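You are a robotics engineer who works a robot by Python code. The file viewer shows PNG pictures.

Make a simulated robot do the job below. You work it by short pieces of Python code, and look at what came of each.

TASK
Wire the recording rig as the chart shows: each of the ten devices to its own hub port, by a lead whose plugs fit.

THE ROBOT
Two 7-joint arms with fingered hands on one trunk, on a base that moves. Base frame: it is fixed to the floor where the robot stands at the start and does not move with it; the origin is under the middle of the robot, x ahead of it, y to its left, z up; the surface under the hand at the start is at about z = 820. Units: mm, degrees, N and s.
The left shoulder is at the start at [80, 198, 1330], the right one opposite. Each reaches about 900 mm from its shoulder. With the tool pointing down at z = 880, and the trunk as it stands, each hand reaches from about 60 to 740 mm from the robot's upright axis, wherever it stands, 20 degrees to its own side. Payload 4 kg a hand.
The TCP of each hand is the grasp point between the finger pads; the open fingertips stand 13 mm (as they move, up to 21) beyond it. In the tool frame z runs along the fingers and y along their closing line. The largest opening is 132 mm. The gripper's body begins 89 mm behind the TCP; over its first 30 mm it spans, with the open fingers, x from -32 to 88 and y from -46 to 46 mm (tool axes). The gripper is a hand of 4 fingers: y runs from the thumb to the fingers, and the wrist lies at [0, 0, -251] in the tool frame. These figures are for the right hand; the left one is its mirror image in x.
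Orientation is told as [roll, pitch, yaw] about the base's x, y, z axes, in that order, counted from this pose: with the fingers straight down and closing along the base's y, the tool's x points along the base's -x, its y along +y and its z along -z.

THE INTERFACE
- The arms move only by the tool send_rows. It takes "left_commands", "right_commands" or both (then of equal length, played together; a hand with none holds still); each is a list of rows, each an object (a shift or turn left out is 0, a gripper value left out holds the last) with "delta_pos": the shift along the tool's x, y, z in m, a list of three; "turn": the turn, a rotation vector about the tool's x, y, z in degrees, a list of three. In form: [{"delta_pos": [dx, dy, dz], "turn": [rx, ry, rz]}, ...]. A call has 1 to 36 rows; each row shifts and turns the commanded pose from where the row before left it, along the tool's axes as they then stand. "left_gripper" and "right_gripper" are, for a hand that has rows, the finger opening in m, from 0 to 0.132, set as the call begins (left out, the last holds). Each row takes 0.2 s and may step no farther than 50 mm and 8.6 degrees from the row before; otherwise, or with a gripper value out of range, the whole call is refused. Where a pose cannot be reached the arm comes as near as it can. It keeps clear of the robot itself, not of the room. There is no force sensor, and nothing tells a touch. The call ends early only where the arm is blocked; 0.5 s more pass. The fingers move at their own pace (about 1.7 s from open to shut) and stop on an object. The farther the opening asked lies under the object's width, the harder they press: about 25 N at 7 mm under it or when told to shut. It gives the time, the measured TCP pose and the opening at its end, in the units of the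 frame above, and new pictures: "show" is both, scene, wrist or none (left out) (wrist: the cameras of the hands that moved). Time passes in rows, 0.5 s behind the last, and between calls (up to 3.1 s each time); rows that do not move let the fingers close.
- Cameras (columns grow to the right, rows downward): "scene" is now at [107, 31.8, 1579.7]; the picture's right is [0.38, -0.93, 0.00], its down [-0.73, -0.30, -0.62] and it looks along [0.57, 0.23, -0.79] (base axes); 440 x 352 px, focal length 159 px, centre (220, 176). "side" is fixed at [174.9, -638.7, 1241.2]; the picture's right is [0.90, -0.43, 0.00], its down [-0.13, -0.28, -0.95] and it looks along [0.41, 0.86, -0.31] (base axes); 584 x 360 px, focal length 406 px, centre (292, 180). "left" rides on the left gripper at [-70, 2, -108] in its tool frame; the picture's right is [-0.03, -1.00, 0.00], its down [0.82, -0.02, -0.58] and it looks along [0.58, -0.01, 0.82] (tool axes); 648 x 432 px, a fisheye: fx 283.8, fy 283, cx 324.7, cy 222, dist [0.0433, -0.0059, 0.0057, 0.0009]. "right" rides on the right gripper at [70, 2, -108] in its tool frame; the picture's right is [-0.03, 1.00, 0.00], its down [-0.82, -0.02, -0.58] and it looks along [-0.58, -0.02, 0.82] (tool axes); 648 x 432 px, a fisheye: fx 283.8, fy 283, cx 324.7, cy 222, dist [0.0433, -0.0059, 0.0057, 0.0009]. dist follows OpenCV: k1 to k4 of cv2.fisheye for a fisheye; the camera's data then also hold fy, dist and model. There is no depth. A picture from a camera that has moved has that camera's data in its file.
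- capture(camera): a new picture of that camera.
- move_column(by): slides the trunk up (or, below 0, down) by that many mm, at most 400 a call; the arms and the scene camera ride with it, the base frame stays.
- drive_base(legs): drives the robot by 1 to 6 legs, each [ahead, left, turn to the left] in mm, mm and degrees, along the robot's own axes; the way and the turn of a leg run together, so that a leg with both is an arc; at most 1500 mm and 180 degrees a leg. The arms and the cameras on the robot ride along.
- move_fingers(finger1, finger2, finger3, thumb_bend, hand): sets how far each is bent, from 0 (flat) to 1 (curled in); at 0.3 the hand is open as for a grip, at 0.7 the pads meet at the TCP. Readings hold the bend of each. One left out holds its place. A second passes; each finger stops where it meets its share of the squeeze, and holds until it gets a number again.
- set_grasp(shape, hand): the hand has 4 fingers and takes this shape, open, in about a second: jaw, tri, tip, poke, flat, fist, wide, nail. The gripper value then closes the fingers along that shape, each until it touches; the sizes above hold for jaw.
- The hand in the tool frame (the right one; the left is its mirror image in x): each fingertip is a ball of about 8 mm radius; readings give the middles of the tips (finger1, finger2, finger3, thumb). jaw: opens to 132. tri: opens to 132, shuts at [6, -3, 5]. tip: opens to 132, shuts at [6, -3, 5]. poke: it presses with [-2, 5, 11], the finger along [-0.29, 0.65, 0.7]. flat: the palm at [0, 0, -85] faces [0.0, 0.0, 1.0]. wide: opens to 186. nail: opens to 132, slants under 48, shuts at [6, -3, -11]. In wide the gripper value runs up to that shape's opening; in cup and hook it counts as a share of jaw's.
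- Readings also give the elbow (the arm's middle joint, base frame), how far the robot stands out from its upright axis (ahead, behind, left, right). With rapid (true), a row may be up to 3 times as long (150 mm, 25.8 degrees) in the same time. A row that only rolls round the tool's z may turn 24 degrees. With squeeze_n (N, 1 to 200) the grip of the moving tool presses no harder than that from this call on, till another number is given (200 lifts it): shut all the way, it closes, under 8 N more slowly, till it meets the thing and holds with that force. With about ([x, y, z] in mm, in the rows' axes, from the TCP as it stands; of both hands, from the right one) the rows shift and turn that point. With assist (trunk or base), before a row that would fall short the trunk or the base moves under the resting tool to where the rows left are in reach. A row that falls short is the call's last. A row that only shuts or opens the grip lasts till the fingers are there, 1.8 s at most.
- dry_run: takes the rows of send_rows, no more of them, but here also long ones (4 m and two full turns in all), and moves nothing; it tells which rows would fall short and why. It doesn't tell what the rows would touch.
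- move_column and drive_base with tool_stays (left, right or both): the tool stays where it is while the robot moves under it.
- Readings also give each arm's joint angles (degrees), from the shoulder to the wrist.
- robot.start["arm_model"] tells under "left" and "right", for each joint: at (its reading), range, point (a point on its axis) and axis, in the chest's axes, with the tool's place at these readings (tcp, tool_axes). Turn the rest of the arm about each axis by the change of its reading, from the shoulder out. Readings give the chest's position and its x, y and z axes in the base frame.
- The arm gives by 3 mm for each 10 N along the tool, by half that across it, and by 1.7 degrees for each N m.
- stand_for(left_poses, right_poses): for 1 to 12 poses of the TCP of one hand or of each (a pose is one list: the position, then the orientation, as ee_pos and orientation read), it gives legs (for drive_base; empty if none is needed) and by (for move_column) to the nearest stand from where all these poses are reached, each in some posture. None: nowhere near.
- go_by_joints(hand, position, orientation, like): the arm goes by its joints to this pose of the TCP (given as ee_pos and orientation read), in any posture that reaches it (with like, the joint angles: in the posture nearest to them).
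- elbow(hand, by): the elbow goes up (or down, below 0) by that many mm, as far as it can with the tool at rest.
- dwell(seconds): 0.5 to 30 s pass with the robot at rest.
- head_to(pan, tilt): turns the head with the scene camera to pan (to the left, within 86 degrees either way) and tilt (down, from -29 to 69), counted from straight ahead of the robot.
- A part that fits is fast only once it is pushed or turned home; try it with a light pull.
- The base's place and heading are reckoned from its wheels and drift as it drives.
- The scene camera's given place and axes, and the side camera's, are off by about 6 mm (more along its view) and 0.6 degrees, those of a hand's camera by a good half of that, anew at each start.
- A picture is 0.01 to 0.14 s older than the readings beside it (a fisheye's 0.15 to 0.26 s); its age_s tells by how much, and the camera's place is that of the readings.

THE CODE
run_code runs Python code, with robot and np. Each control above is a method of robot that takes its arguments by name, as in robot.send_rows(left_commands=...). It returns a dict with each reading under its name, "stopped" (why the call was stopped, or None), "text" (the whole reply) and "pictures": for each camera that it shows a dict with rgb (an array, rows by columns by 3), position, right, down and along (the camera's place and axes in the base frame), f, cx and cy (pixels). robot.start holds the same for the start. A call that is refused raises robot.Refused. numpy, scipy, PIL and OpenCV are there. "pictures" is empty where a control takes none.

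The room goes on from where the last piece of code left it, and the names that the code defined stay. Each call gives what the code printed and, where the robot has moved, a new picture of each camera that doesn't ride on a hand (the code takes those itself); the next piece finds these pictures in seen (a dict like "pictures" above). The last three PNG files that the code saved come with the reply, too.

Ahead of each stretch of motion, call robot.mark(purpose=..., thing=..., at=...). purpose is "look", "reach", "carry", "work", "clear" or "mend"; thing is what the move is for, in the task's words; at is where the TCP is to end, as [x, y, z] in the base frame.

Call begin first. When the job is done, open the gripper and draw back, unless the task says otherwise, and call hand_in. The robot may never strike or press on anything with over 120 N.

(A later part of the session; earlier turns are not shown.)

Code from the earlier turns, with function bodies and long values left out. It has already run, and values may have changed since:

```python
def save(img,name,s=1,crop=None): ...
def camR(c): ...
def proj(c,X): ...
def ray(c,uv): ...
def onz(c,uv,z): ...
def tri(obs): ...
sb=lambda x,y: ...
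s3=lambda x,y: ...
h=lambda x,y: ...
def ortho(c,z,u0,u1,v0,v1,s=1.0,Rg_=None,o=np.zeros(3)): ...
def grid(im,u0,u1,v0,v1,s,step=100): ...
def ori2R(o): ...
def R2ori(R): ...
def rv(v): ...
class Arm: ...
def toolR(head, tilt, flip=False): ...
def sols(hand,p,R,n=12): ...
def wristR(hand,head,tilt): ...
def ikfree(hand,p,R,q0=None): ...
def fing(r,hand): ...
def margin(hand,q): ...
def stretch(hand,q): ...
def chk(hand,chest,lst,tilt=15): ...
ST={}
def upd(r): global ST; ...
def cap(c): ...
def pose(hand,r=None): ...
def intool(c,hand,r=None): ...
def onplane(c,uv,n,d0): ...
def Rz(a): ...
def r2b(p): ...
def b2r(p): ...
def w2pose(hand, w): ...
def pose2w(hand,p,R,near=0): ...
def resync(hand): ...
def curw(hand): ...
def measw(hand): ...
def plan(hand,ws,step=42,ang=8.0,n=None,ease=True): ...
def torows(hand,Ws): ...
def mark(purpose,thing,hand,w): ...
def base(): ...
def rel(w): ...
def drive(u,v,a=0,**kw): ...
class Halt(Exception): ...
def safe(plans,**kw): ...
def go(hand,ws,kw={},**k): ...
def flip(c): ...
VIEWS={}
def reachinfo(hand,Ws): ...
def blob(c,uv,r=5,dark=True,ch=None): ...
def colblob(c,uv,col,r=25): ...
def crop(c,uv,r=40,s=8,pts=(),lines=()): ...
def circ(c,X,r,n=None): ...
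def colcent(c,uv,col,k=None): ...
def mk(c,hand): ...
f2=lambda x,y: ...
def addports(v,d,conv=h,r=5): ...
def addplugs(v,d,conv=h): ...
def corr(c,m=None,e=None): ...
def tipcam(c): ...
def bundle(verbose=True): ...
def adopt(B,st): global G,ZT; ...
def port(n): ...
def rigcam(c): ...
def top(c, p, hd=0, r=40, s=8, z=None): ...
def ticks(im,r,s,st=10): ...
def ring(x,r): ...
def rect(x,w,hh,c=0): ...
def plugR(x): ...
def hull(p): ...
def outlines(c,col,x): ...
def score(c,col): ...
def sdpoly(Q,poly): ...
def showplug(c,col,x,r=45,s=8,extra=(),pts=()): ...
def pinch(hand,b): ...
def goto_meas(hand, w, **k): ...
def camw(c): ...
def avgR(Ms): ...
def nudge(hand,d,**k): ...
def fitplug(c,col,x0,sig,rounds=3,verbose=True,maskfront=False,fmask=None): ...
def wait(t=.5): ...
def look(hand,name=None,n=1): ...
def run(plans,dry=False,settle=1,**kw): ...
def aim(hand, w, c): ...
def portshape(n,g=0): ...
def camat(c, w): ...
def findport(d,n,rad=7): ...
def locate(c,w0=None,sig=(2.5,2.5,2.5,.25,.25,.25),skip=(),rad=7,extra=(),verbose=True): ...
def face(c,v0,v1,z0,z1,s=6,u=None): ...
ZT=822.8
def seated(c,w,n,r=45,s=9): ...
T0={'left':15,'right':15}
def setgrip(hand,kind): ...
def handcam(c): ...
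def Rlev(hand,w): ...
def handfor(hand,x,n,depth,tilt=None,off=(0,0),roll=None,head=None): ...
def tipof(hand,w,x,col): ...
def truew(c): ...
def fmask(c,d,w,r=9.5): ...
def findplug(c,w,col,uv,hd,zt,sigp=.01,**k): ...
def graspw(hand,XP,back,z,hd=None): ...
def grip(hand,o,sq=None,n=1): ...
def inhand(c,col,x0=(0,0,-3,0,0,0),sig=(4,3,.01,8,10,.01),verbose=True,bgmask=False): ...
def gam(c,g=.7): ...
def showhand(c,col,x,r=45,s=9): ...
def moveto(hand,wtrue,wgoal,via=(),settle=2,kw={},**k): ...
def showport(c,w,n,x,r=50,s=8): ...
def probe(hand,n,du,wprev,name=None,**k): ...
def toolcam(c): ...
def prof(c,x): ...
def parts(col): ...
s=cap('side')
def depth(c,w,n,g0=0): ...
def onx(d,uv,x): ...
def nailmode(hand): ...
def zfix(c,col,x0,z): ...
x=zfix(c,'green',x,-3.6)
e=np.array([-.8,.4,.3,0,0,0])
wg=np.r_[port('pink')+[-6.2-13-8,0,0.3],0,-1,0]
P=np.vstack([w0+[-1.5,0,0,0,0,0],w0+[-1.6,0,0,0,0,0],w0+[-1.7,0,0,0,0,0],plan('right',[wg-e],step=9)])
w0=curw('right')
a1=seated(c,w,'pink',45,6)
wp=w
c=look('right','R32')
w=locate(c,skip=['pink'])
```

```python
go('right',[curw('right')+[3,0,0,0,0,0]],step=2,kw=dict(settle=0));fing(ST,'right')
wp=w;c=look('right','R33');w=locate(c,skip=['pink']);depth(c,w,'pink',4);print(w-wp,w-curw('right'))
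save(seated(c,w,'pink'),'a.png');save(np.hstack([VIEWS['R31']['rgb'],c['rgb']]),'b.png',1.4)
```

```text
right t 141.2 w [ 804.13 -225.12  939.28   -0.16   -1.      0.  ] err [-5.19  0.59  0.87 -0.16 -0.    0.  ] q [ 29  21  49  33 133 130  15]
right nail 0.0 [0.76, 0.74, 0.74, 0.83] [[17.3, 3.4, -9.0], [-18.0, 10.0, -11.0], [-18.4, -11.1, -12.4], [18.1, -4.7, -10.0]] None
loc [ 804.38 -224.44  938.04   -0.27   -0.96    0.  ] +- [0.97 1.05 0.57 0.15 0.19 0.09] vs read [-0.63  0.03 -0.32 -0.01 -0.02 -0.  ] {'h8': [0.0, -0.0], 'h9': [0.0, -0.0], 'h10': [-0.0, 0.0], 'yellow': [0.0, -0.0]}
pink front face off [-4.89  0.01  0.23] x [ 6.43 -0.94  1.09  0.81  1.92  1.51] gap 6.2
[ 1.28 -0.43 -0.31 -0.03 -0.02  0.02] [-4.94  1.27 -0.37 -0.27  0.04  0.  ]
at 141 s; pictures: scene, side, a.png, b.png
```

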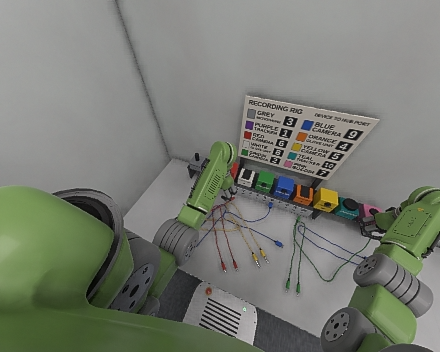

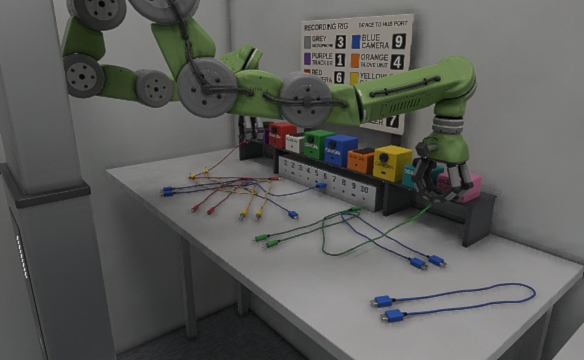

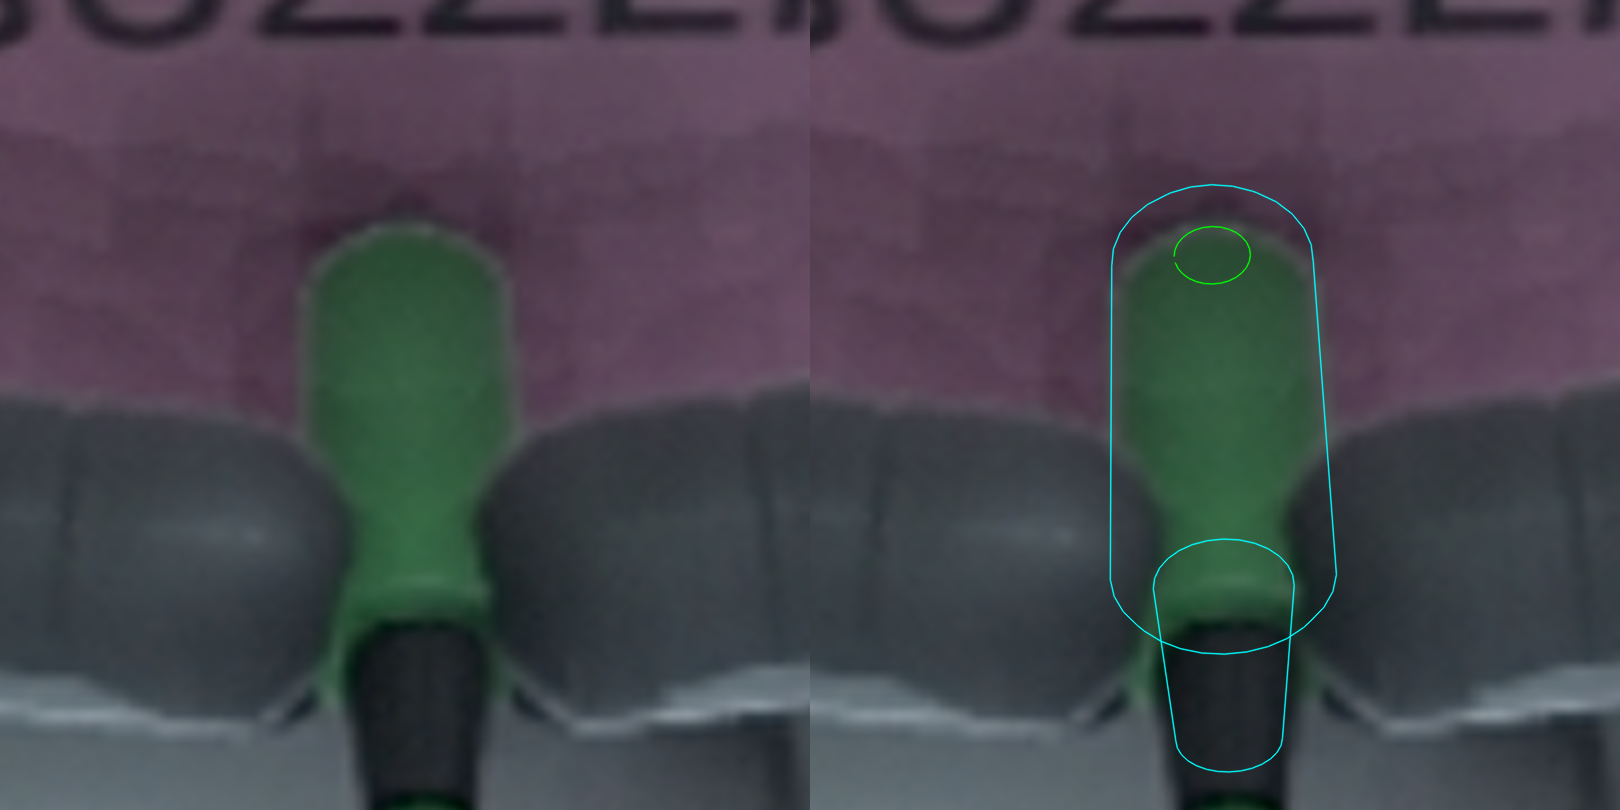

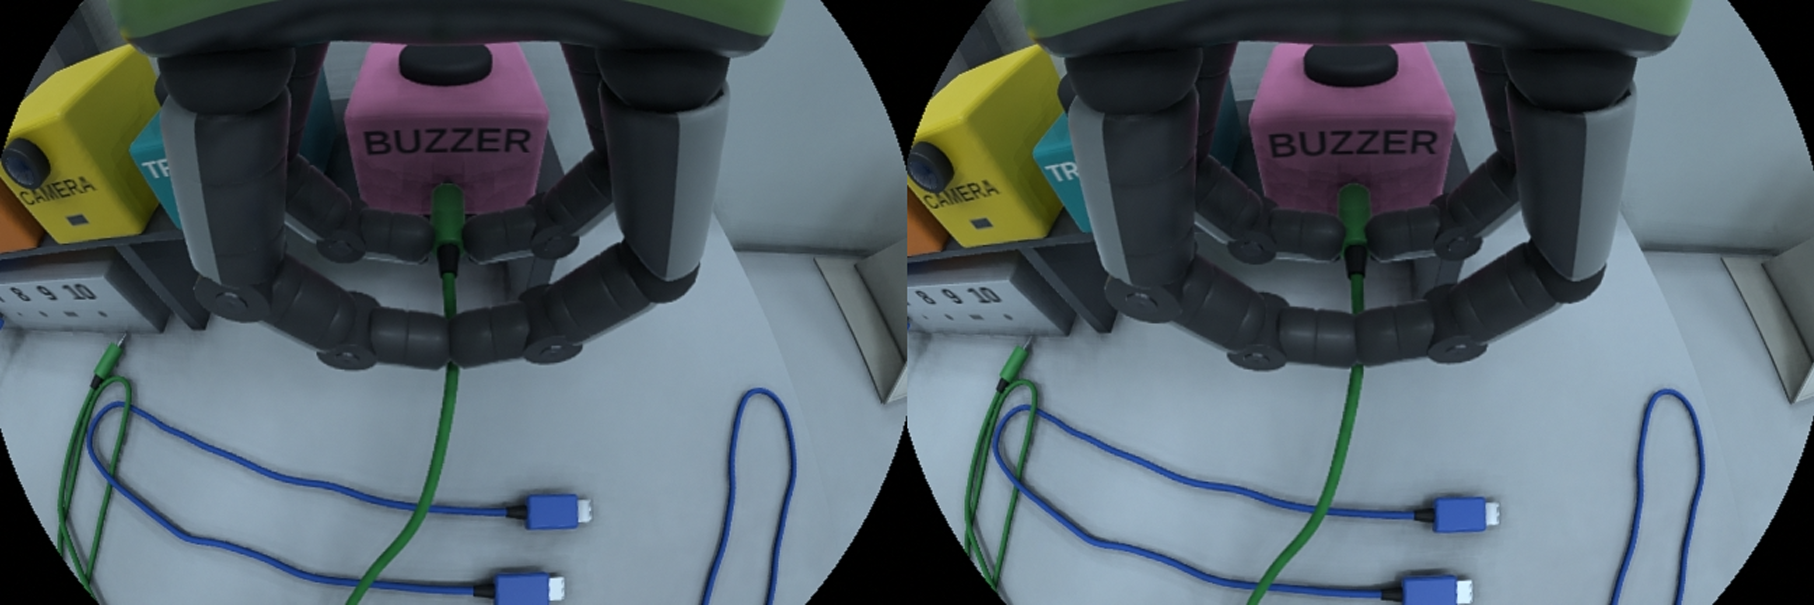

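```python
ims=[]
for nm in ['L32','L33','L34','L35','L36']:
    c_=VIEWS[nm];w_=locate(c_,skip=['purple'],verbose=False);print(nm,c_['t'],w_,list(c_['ob']),c_['tips'][1:3].tolist());depth(c_,w_,'purple');ims.append(seated(c_,w_,'purple',35,5))
save(np.vstack([np.hstack(ims[:2]),np.hstack(ims[2:4]),np.hstack([ims[4],ims[4]*0])]),'a.png')
s=cap('side');save(crop(gam(s),(420,200),30,14),'b.png')
```

```text
L32 75.1 [785.12 511.74 940.58  -1.31  -2.38  -0.24] ['h2', 'h3', 'h4', 'h5', 'h6', 'white'] [[17.9, 10.5, -10.7], [18.1, -12.0, -10.8]]
numpy/_core/fromnumeric.py:3860: RuntimeWarning: Mean of empty slice.
  return _methods._mean(a, axis=axis, dtype=dtype,
numpy/_core/_methods.py:144: RuntimeWarning: invalid value encountered in scalar divide
  ret = ret.dtype.type(ret / rcount)
Traceback (most recent call last):
  File "code104", line 3, in <module>
    c_=VIEWS[nm];w_=locate(c_,skip=['purple'],verbose=False);print(nm,c_['t'],w_,list(c_['ob']),c_['tips'][1:3].tolist());depth(c_,w_,'purple');ims.append(seated(c_,w_,'purple',35,5))
                                                                                                                          ~~~~~^^^^^^^^^^^^^^^^
  File "code87", line 3, in depth
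    x=inhand(c,col,np.r_[p,-w[3],T0[hand]-w[4],-w[5]],sig=(6,3,.01,8,1,3),verbose=False)
  File "code56", line 24, in inhand
    sol=least_squares(res,x,jac=jac,max_nfev=12,loss='soft_l1');x=sol.x
ValueError: Residuals are not finite in the initial point.
at 141 s; pictures: none, as the robot has not moved
```

```python
ims=[]
for nm in ['L33','L34','L35','L36']:
    c_=VIEWS[nm];w_=locate(c_,skip=['purple'],verbose=False);print(nm,c_['t'],w_,list(c_['ob']),c_['tips'][1:3].tolist())
    try: depth(c_,w_,'purple',3)
    except Exception as e: print(e)
    ims.append(seated(c_,w_,'purple',35,6))
save(np.vstack([np.hstack(ims[:2]),np.hstack(ims[2:4])]),'a.png')
s=cap('side');save(crop(gam(s),(420,200),30,14),'b.png')
```

```text
L33 76.4 [803.16 511.24 941.77  -0.88  -2.62   0.16] ['h2', 'h3', 'h4', 'h5', 'h6', 'white'] [[17.4, 10.0, -11.9], [18.0, -10.8, -11.4]]
purple front face off [-9.36  0.58  0.22] x [ 3.31  0.41 -2.32  0.27  2.27 -1.19] gap 6.7
L34 77.8 [808.12 510.54 941.51   0.24  -2.68   0.14] ['h2', 'h3', 'h4', 'h5', 'h6', 'white'] [[17.4, 10.0, -11.9], [18.0, -10.8, -11.4]]
purple front face off [-4.54  0.28  0.4 ] x [ 3.17  0.4  -2.28  0.67  4.11 -0.8 ] gap 6.8
L35 79.2 [813.72 510.67 941.01   0.3   -2.74   0.15] ['h2', 'h3', 'h4', 'h5', 'white'] [[17.4, 10.0, -11.9], [18.0, -10.8, -11.4]]
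purple front face off [0.72 0.23 0.33] x [ 2.83  0.3  -2.04  0.28  4.96 -0.81] gap 6.8
L36 82.3 [816.85 509.36 940.97   0.1   -2.71   0.17] ['h1', 'h2', 'h3', 'h4', 'h5', 'white'] [[17.6, 18.7, -9.5], [17.9, -18.9, -10.0]]
purple front face off [0.95 0.33 0.43] x [-0.06  1.72 -2.15  0.5   5.44  5.67] gap 21.7
at 141 s; pictures: a.png, b.png
```

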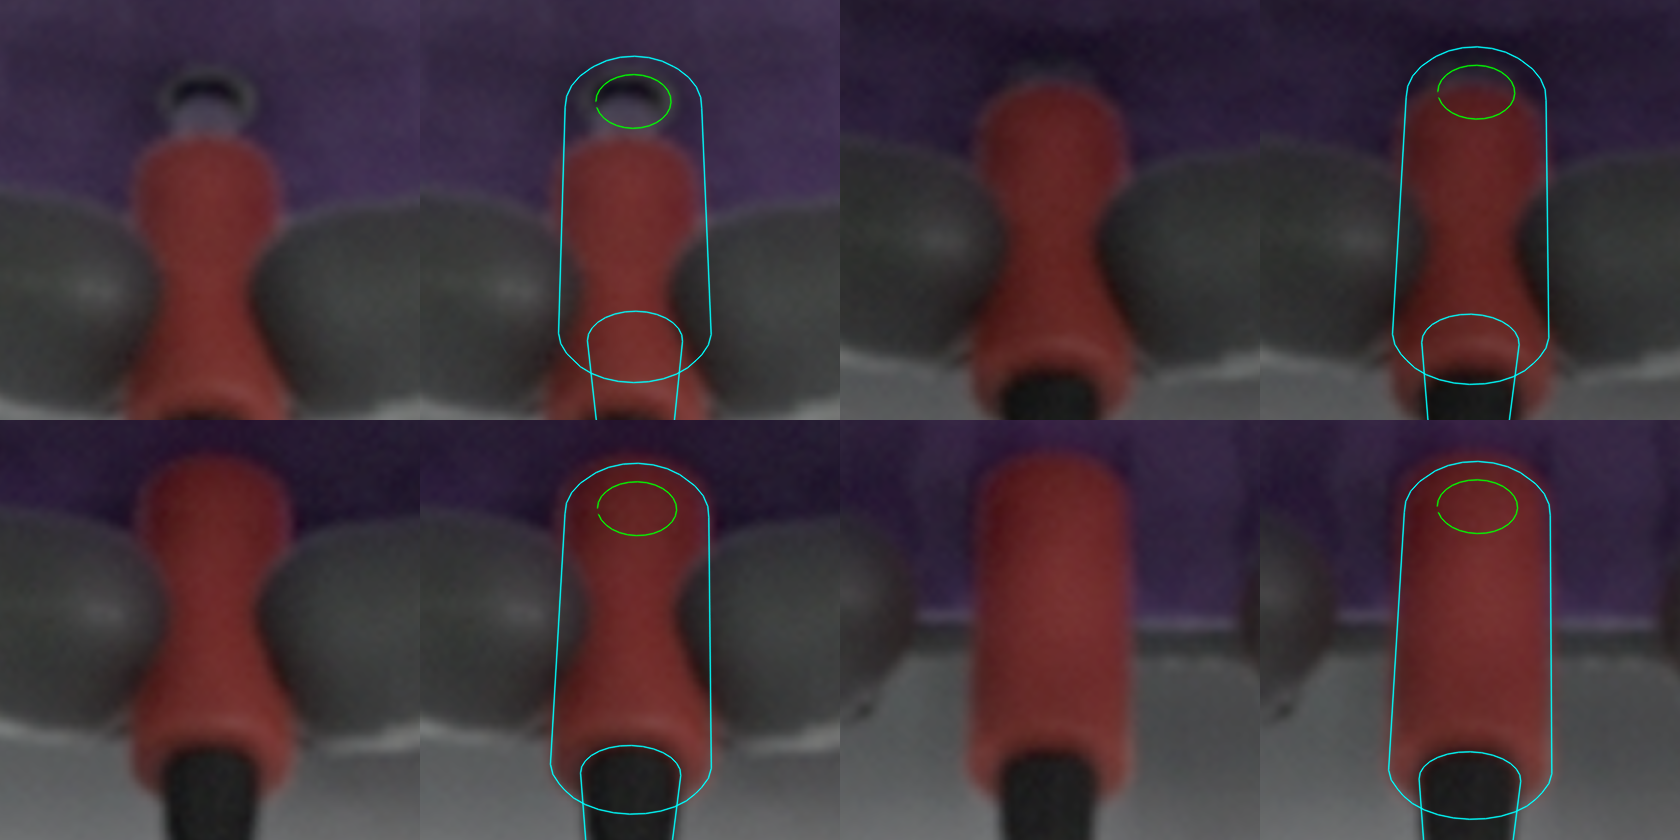

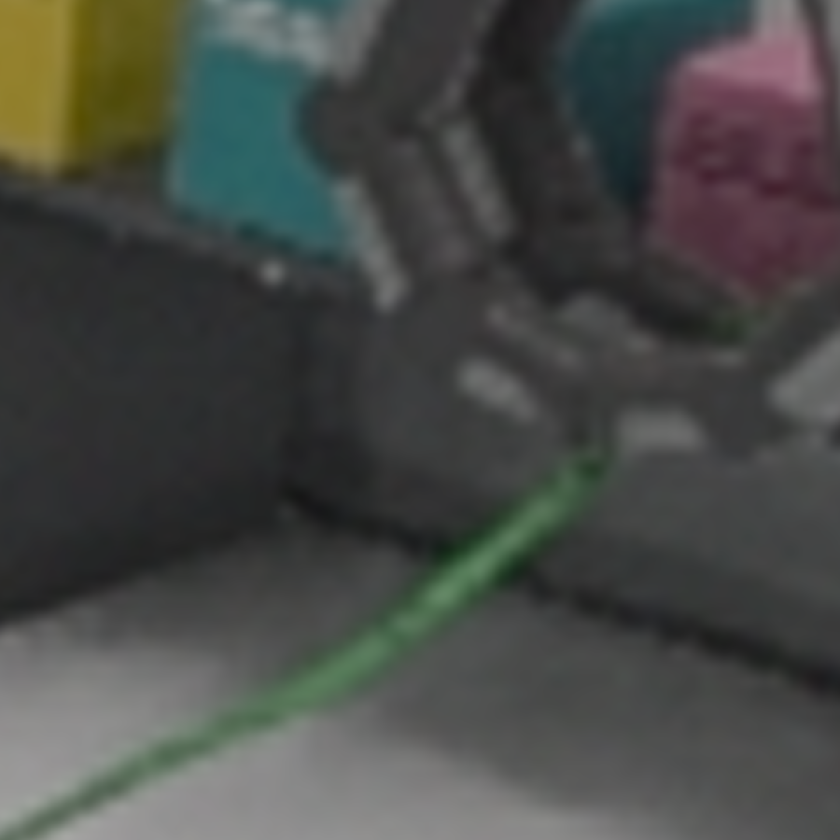

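```python
go('right',[curw('right')+[4,0,0.5,0,0,0]],step=2,kw=dict(settle=0));fing(ST,'right')
w=locate(VIEWS['R33'],skip=['pink'],verbose=False)
wp=w;c=look('right','R34');w=locate(c,skip=['pink']);depth(c,w,'pink',2);print(w-wp,w-curw('right'))
save(seated(c,w,'pink'),'a.png')
```

```text
right t 142.1 w [ 807.44 -226.2   939.12   -0.06   -0.9     0.  ] err [-5.88 -0.5   0.2  -0.06  0.1   0.  ] q [ 29  22  48  32 133 129  15]
right nail 0.0 [0.76, 0.74, 0.74, 0.83] [[17.3, 3.4, -9.0], [-18.0, 10.0, -11.0], [-18.4, -11.1, -12.4], [18.1, -4.7, -10.0]] None
loc [ 808.37 -224.98  937.85   -0.25   -0.91   -0.12] +- [0.96 1.07 0.57 0.15 0.19 0.09] vs read [-1.21  0.52 -0.92  0.07 -0.04 -0.03] {'h8': [0.1, 0.0], 'h9': [-0.1, -0.0], 'h10': [-0.0, 0.0], 'yellow': [0.0, 0.0]}
pink front face off [-1.18 -0.54  0.18] x [ 6.16 -0.83  1.25  0.21  1.77 -4.03] gap 6.5
[ 3.99 -0.54 -0.2   0.02  0.05 -0.12] [-4.95  0.72 -1.07 -0.25  0.09 -0.12]
at 142 s; pictures: scene, side, a.png
```

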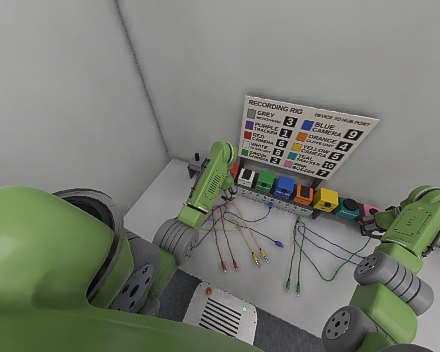

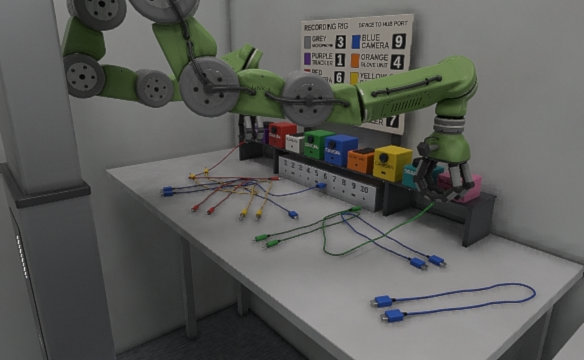

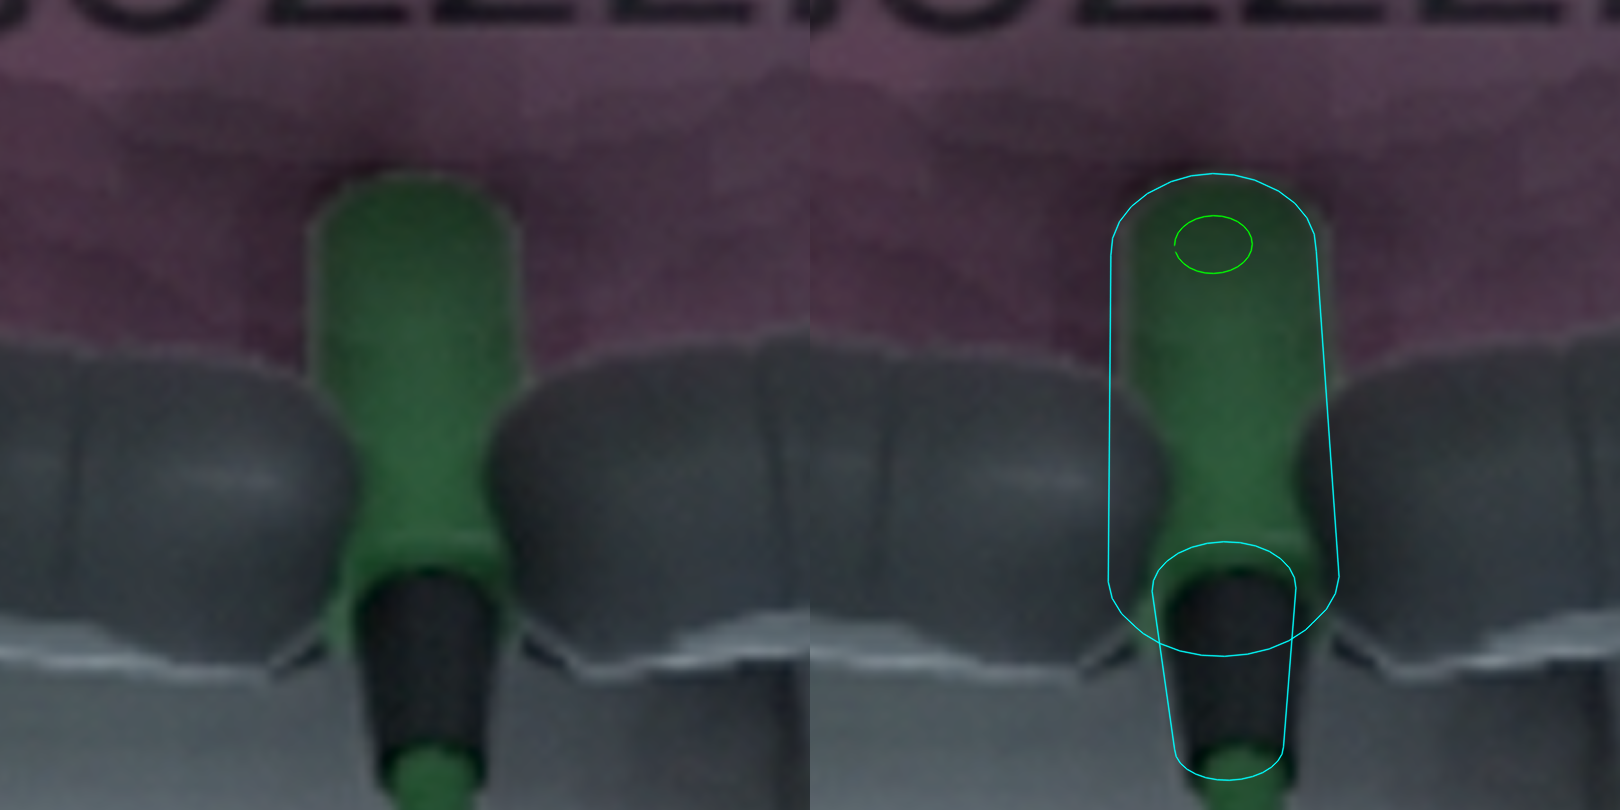

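```python
go('right',[curw('right')+[3,0.3,0.6,0,0,0]],step=2,kw=dict(settle=0));fing(ST,'right')
wp=w;c=look('right','R35');w=locate(c,skip=['pink']);depth(c,w,'pink',0);print(w-wp,w-curw('right'))
save(seated(c,w,'pink'),'a.png')
```

```text
right t 142.9 w [ 807.73 -226.31  939.12   -0.16   -0.9     0.  ] err [-8.59 -0.9  -0.4  -0.16  0.1   0.  ] q [ 29  23  47  32 133 129  16]
right nail 0.0 [0.76, 0.74, 0.74, 0.83] [[17.3, 3.4, -9.0], [-18.0, 10.0, -11.0], [-18.4, -11.1, -12.4], [18.1, -4.7, -10.0]] None
loc [ 808.71 -225.19  938.37   -0.29   -0.9    -0.05] +- [0.96 1.08 0.58 0.15 0.19 0.09] vs read [-1.11  0.39 -0.37  0.08 -0.01  0.  ] {'h8': [0.1, 0.1], 'h9': [-0.2, -0.1], 'h10': [0.1, 0.0], 'yellow': [0.0, 0.0]}
pink front face off [-0.75 -0.7   0.19] x [ 6.25 -0.79  0.75  0.32  1.68  1.96] gap 6.4
[ 0.35 -0.21  0.53 -0.04  0.01  0.07] [-7.61  0.21 -1.14 -0.29  0.1  -0.05]
at 143 s; pictures: scene, side, a.png
```

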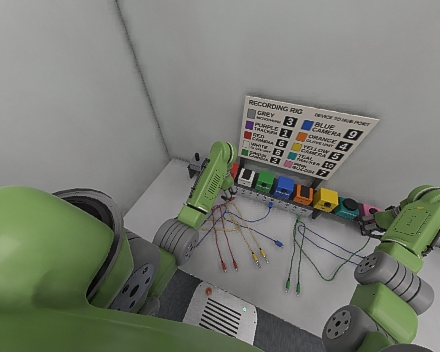

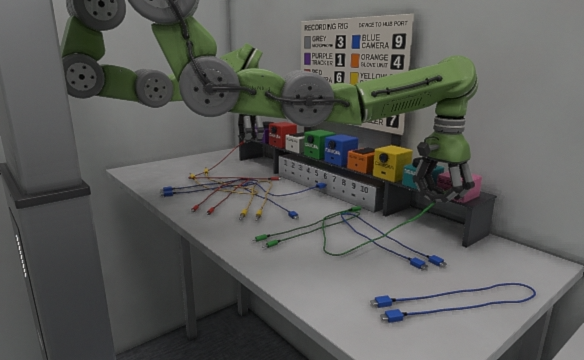

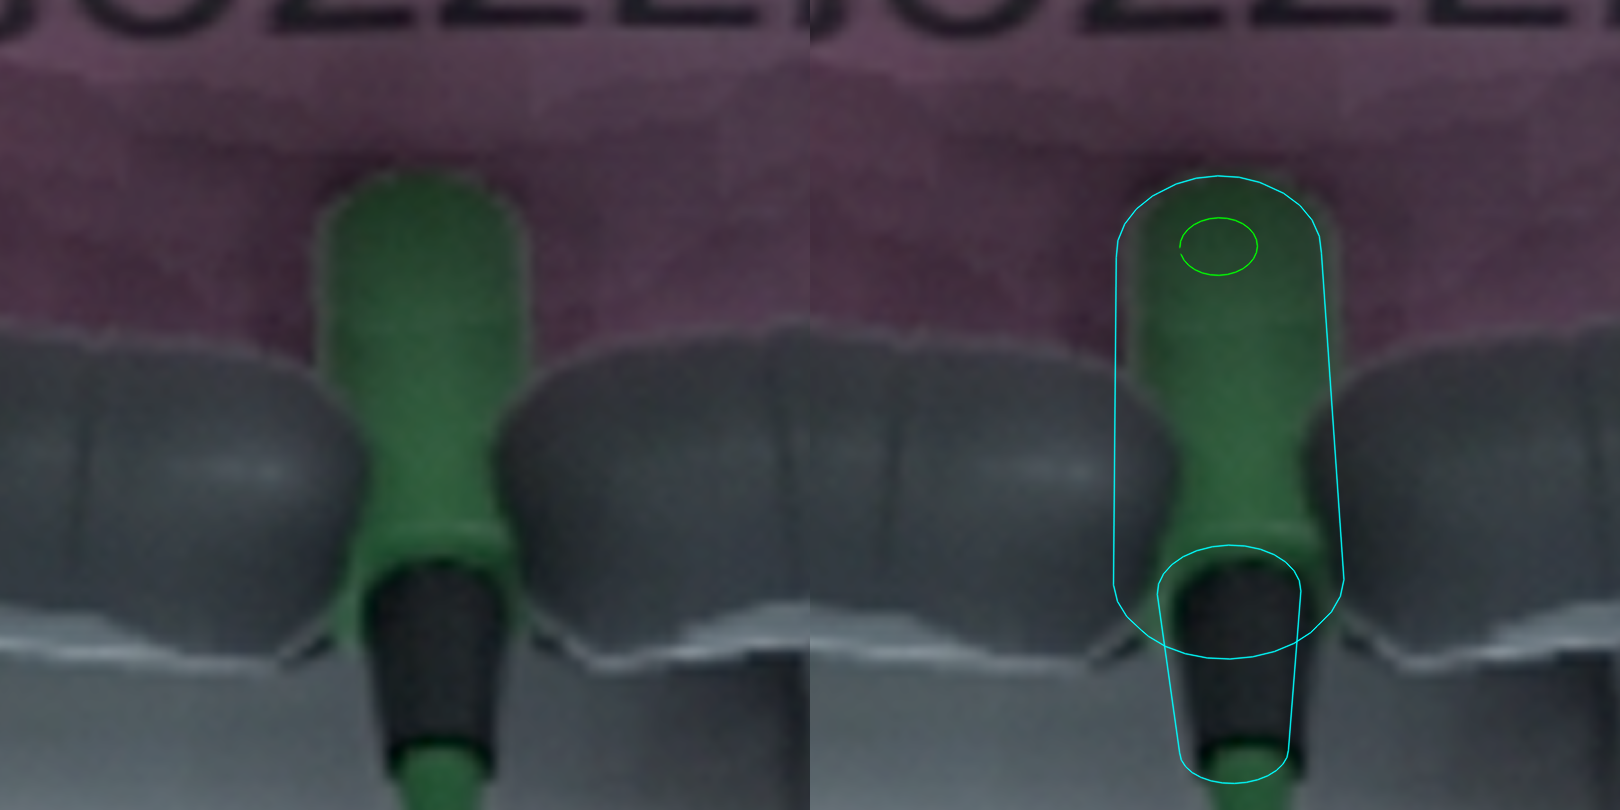

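```python
go('right',[curw('right')+[-7.6-2,0.3,-.8,0,0,0]],step=5,kw=dict(settle=0))
wp=w;c=look('right','R36');w=locate(c,skip=['pink']);depth(c,w,'pink',0);print(w-wp,w-curw('right'))
save(seated(c,w,'pink'),'a.png')
XG1=findplug(c,w,'green',[78,268],-10,ZT)
d=camat(c,w);save(grid(ortho(d,ZT+3,500,850,-350,150,2.5,np.eye(3)),500,850,-350,150,2.5,50),'b.png')
```

```text
right t 144.0 w [ 807.7  -224.72  939.52   -0.06   -0.9     0.  ] err [ 0.98  0.38  0.8  -0.06  0.1   0.  ] q [ 29  20  50  32 133 129  16]
loc [ 808.42 -223.79  939.07   -0.12   -0.88   -0.17] +- [0.95 1.07 0.58 0.15 0.19 0.09] vs read [-0.65  0.92  0.49 -0.   -0.   -0.11] {'h8': [0.1, 0.0], 'h9': [-0.1, -0.0], 'h10': [0.0, 0.0], 'yellow': [-0.0, -0.0]}
pink front face off [ 0.16  0.21 -0.1 ] x [ 7.46 -1.19  0.05 -0.34  0.47 -3.74] gap 5.9
[-0.29  1.41  0.69  0.17  0.03 -0.12] [ 1.7   1.32  0.35 -0.12  0.12 -0.17]
plug [802.    18.72 828.6  -12.02  -0.    -0.  ] +- [0.09 0.1  0.01 0.49 0.01 0.01] rms 0.196
at 144 s; pictures: scene, side, a.png, b.png
```

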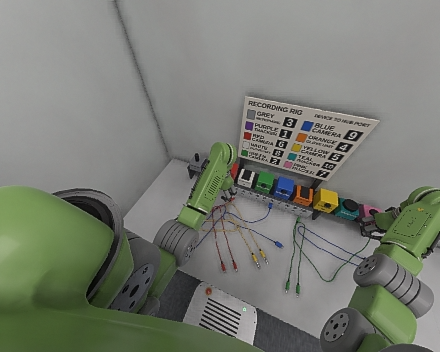

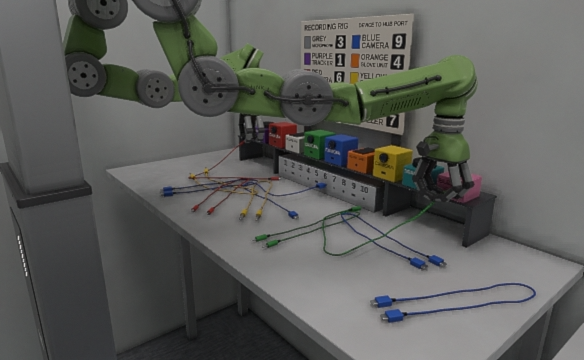

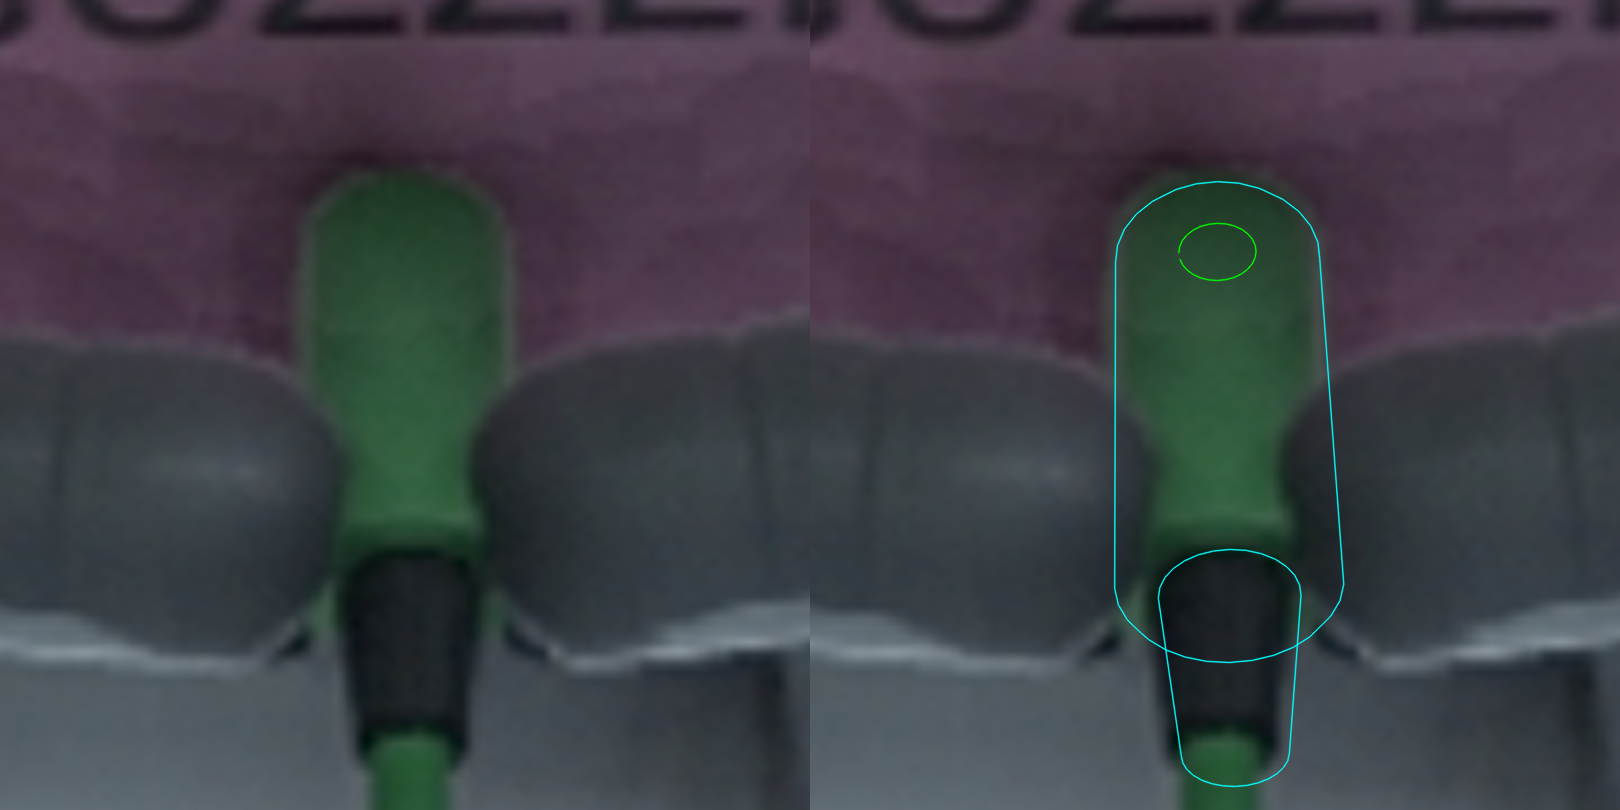

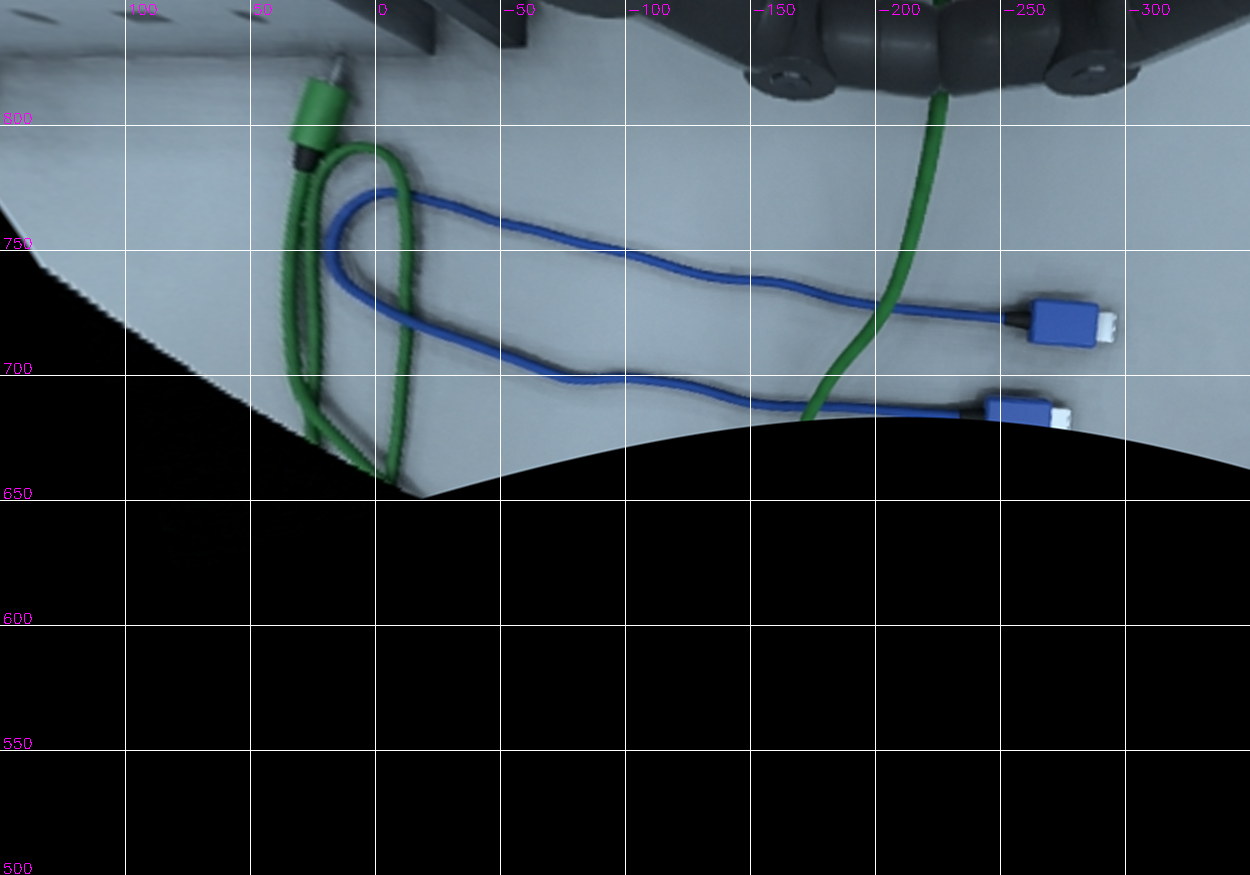

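```python
DONE=['purple','pink']
def leave(hand,ws,o=.019,up=24,back=5,settle=1,**k):
    w0=curw(hand);d=Rz(w0[3])[:,0]
    P=np.vstack([w0+[.3,0,0,0,0,0],w0+[.4,0,0,0,0,0],w0+[.5,0,.2,0,0,0],plan(hand,[w0+np.r_[-back*d[:2],up,0,0,0]]+list(ws),**k)])
    return P,{hand+'_gripper':o,'settle':settle}
wg=graspw('right',XG1,2,831.8);wg[4]=6;wh=wg+[-6,0,30,0,0,0]
P,kw=leave('right',[[775,-150,962,-4,1,0],[778,-15,895,-10,5,0],wh])
mark('reach','green lead plug','right',wg)
safe({'right':P},**kw)
c=look('right','R37');w=locate(c);print(w-curw('right'))
XG1=findplug(c,w,'green',XG1[:3],XG1[3],ZT,sigp=3)
d=camat(c,w);save(grid(ortho(gam(d),ZT+3,720,840,-60,100,7,np.eye(3)),720,840,-60,100,7,20),'a.png');save(gam(c)['rgb'],'b.png',2)
```

```text
right t 148.2 w [792.87  19.82 864.16 -12.07   5.8   -0.1 ] err [-1.17  0.68  2.36 -0.06 -0.2  -0.1 ] q [  1  -5  47  61 137 121  60]
loc [794.39  22.49 862.32 -12.12   5.83  -0.12] +- [0.34 0.14 0.3  0.12 0.24 0.11] vs read [ 0.24  1.36 -1.44  0.04 -0.01  0.  ] {'h5': [-0.0, 0.0], 'h8': [0.0, -0.0], 'h10': [-0.0, 0.0]}
[ 0.35  3.35  0.52 -0.11 -0.17 -0.12]
plug [801.91  21.06 828.6  -17.63  -0.19  -0.  ] +- [0.06 0.03 0.01 0.13 0.28 0.01] rms 0.156
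at 148 s; pictures: scene, side, a.png, b.png
```

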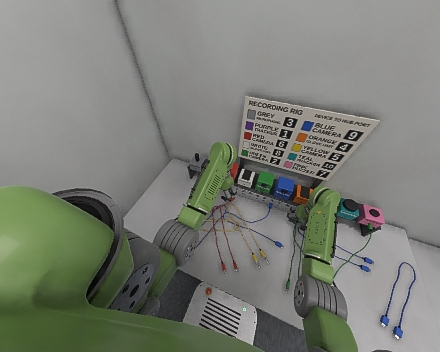

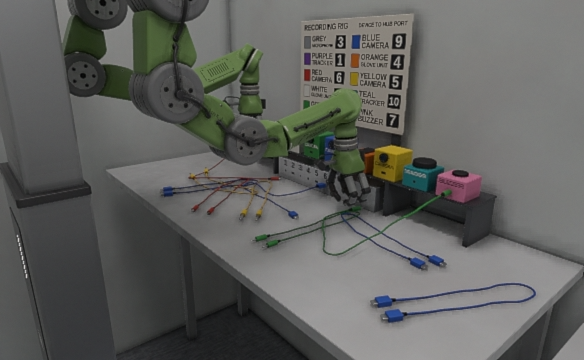

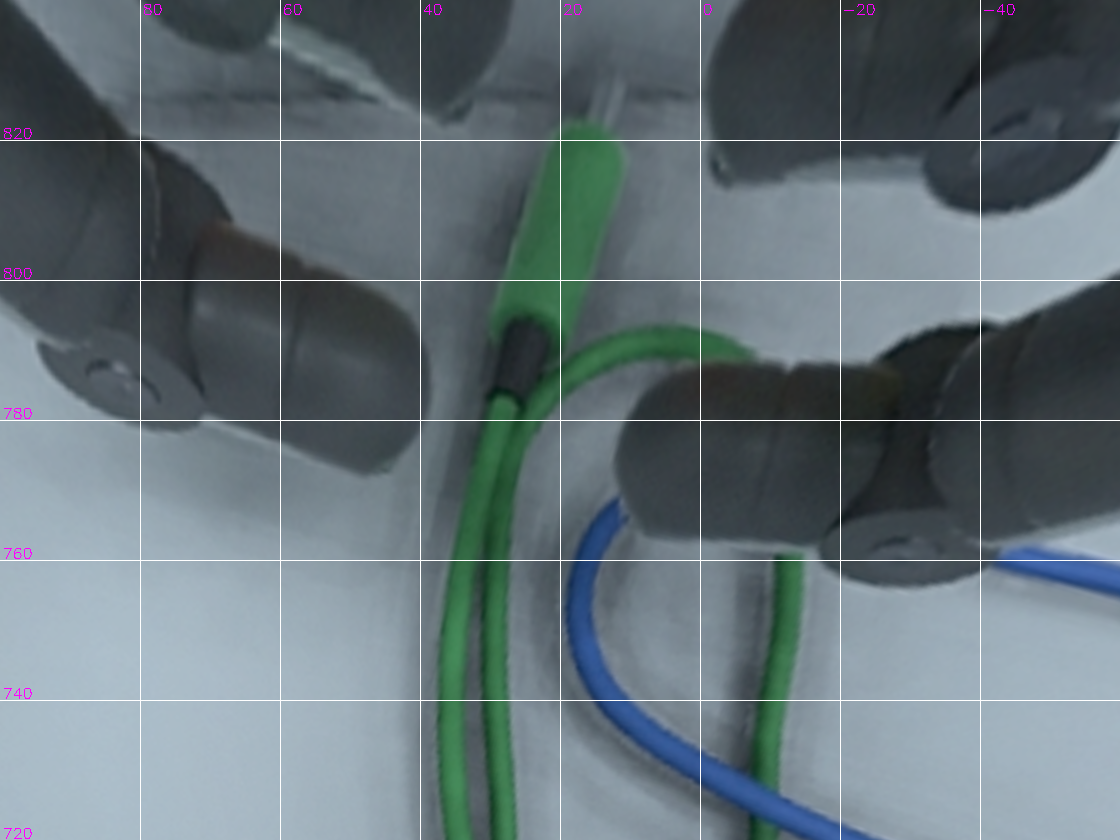

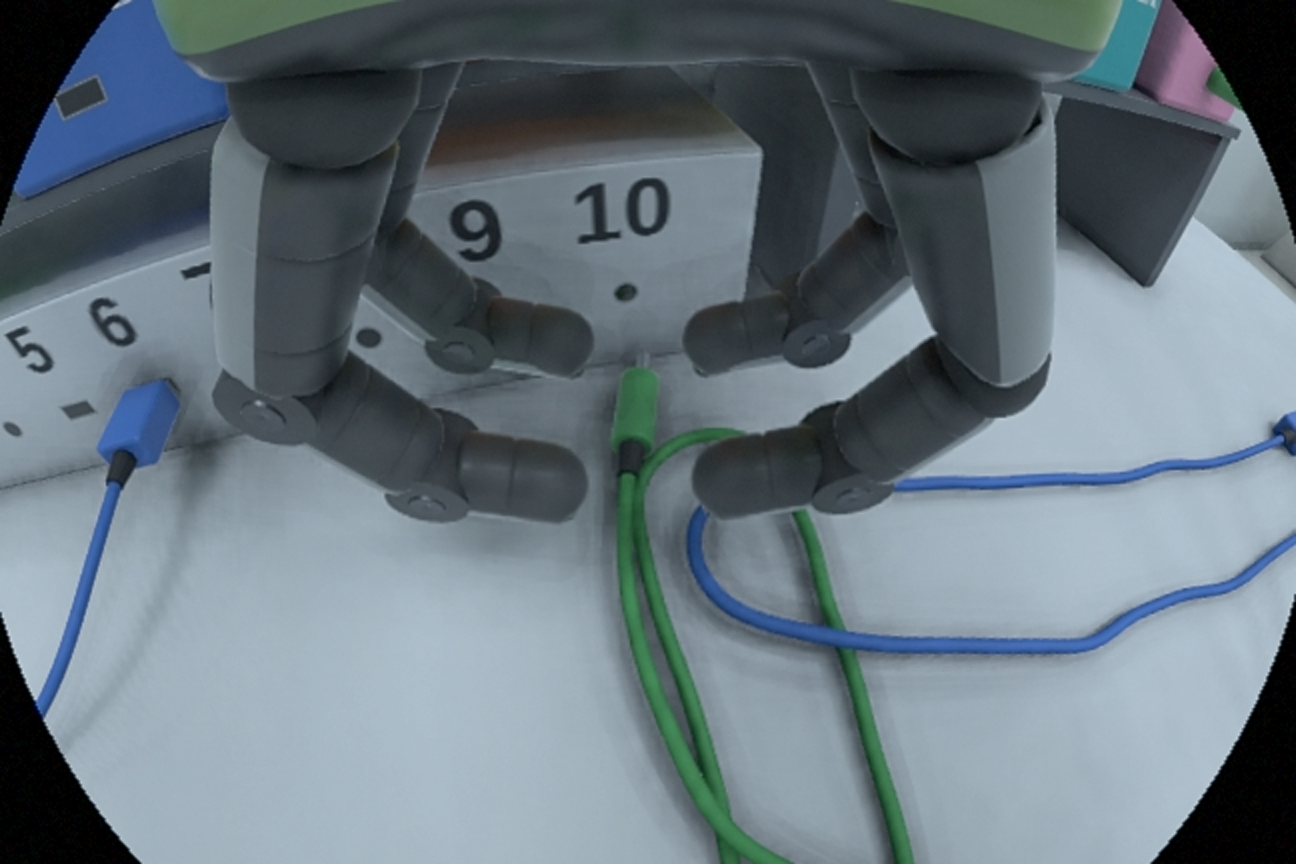

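```python
T0['right']=8
wg=np.array([800.4,21.6,831.3,-6,8,0])
moveto('right',w,wg,via=[wg+[0,0,12,0,0,0]],step=11,settle=1)
c=look('right','R38');w=locate(c);print(w-wg)
x=inhand(c,'green',[1.5,0,-2.7,-11,0,0],sig=(4,3,3,8,3,.01),bgmask=True)
save(showhand(c,'green',x),'a.png');save(gam(c)['rgb'],'b.png',2)
```

```text
right t 149.3 w [798.73  17.28 833.77  -6.15   7.9    0.1 ] err [-1.32 -0.97  2.99 -0.26 -0.27 -0.02] q [  1  -4  42  61 143 111  59]
loc [801.26  19.81 832.32  -6.18   8.14   0.01] +- [0.45 0.09 0.26 0.14 0.25 0.08] vs read [ 1.46  1.76  0.39  0.03 -0.   -0.01] {'h5': [-0.0, -0.0], 'h9': [0.0, 0.0], 'h10': [-0.0, -0.0]}
[ 0.86 -1.79  1.02 -0.18  0.14  0.01]
inhand [ -2.69   1.33  -2.54 -10.26  -3.72   0.  ] gap 20.4 tips y 170.5 ctr y 177.9 cord 2 rms 0.134
at 149 s; pictures: scene, side, a.png, b.png
```

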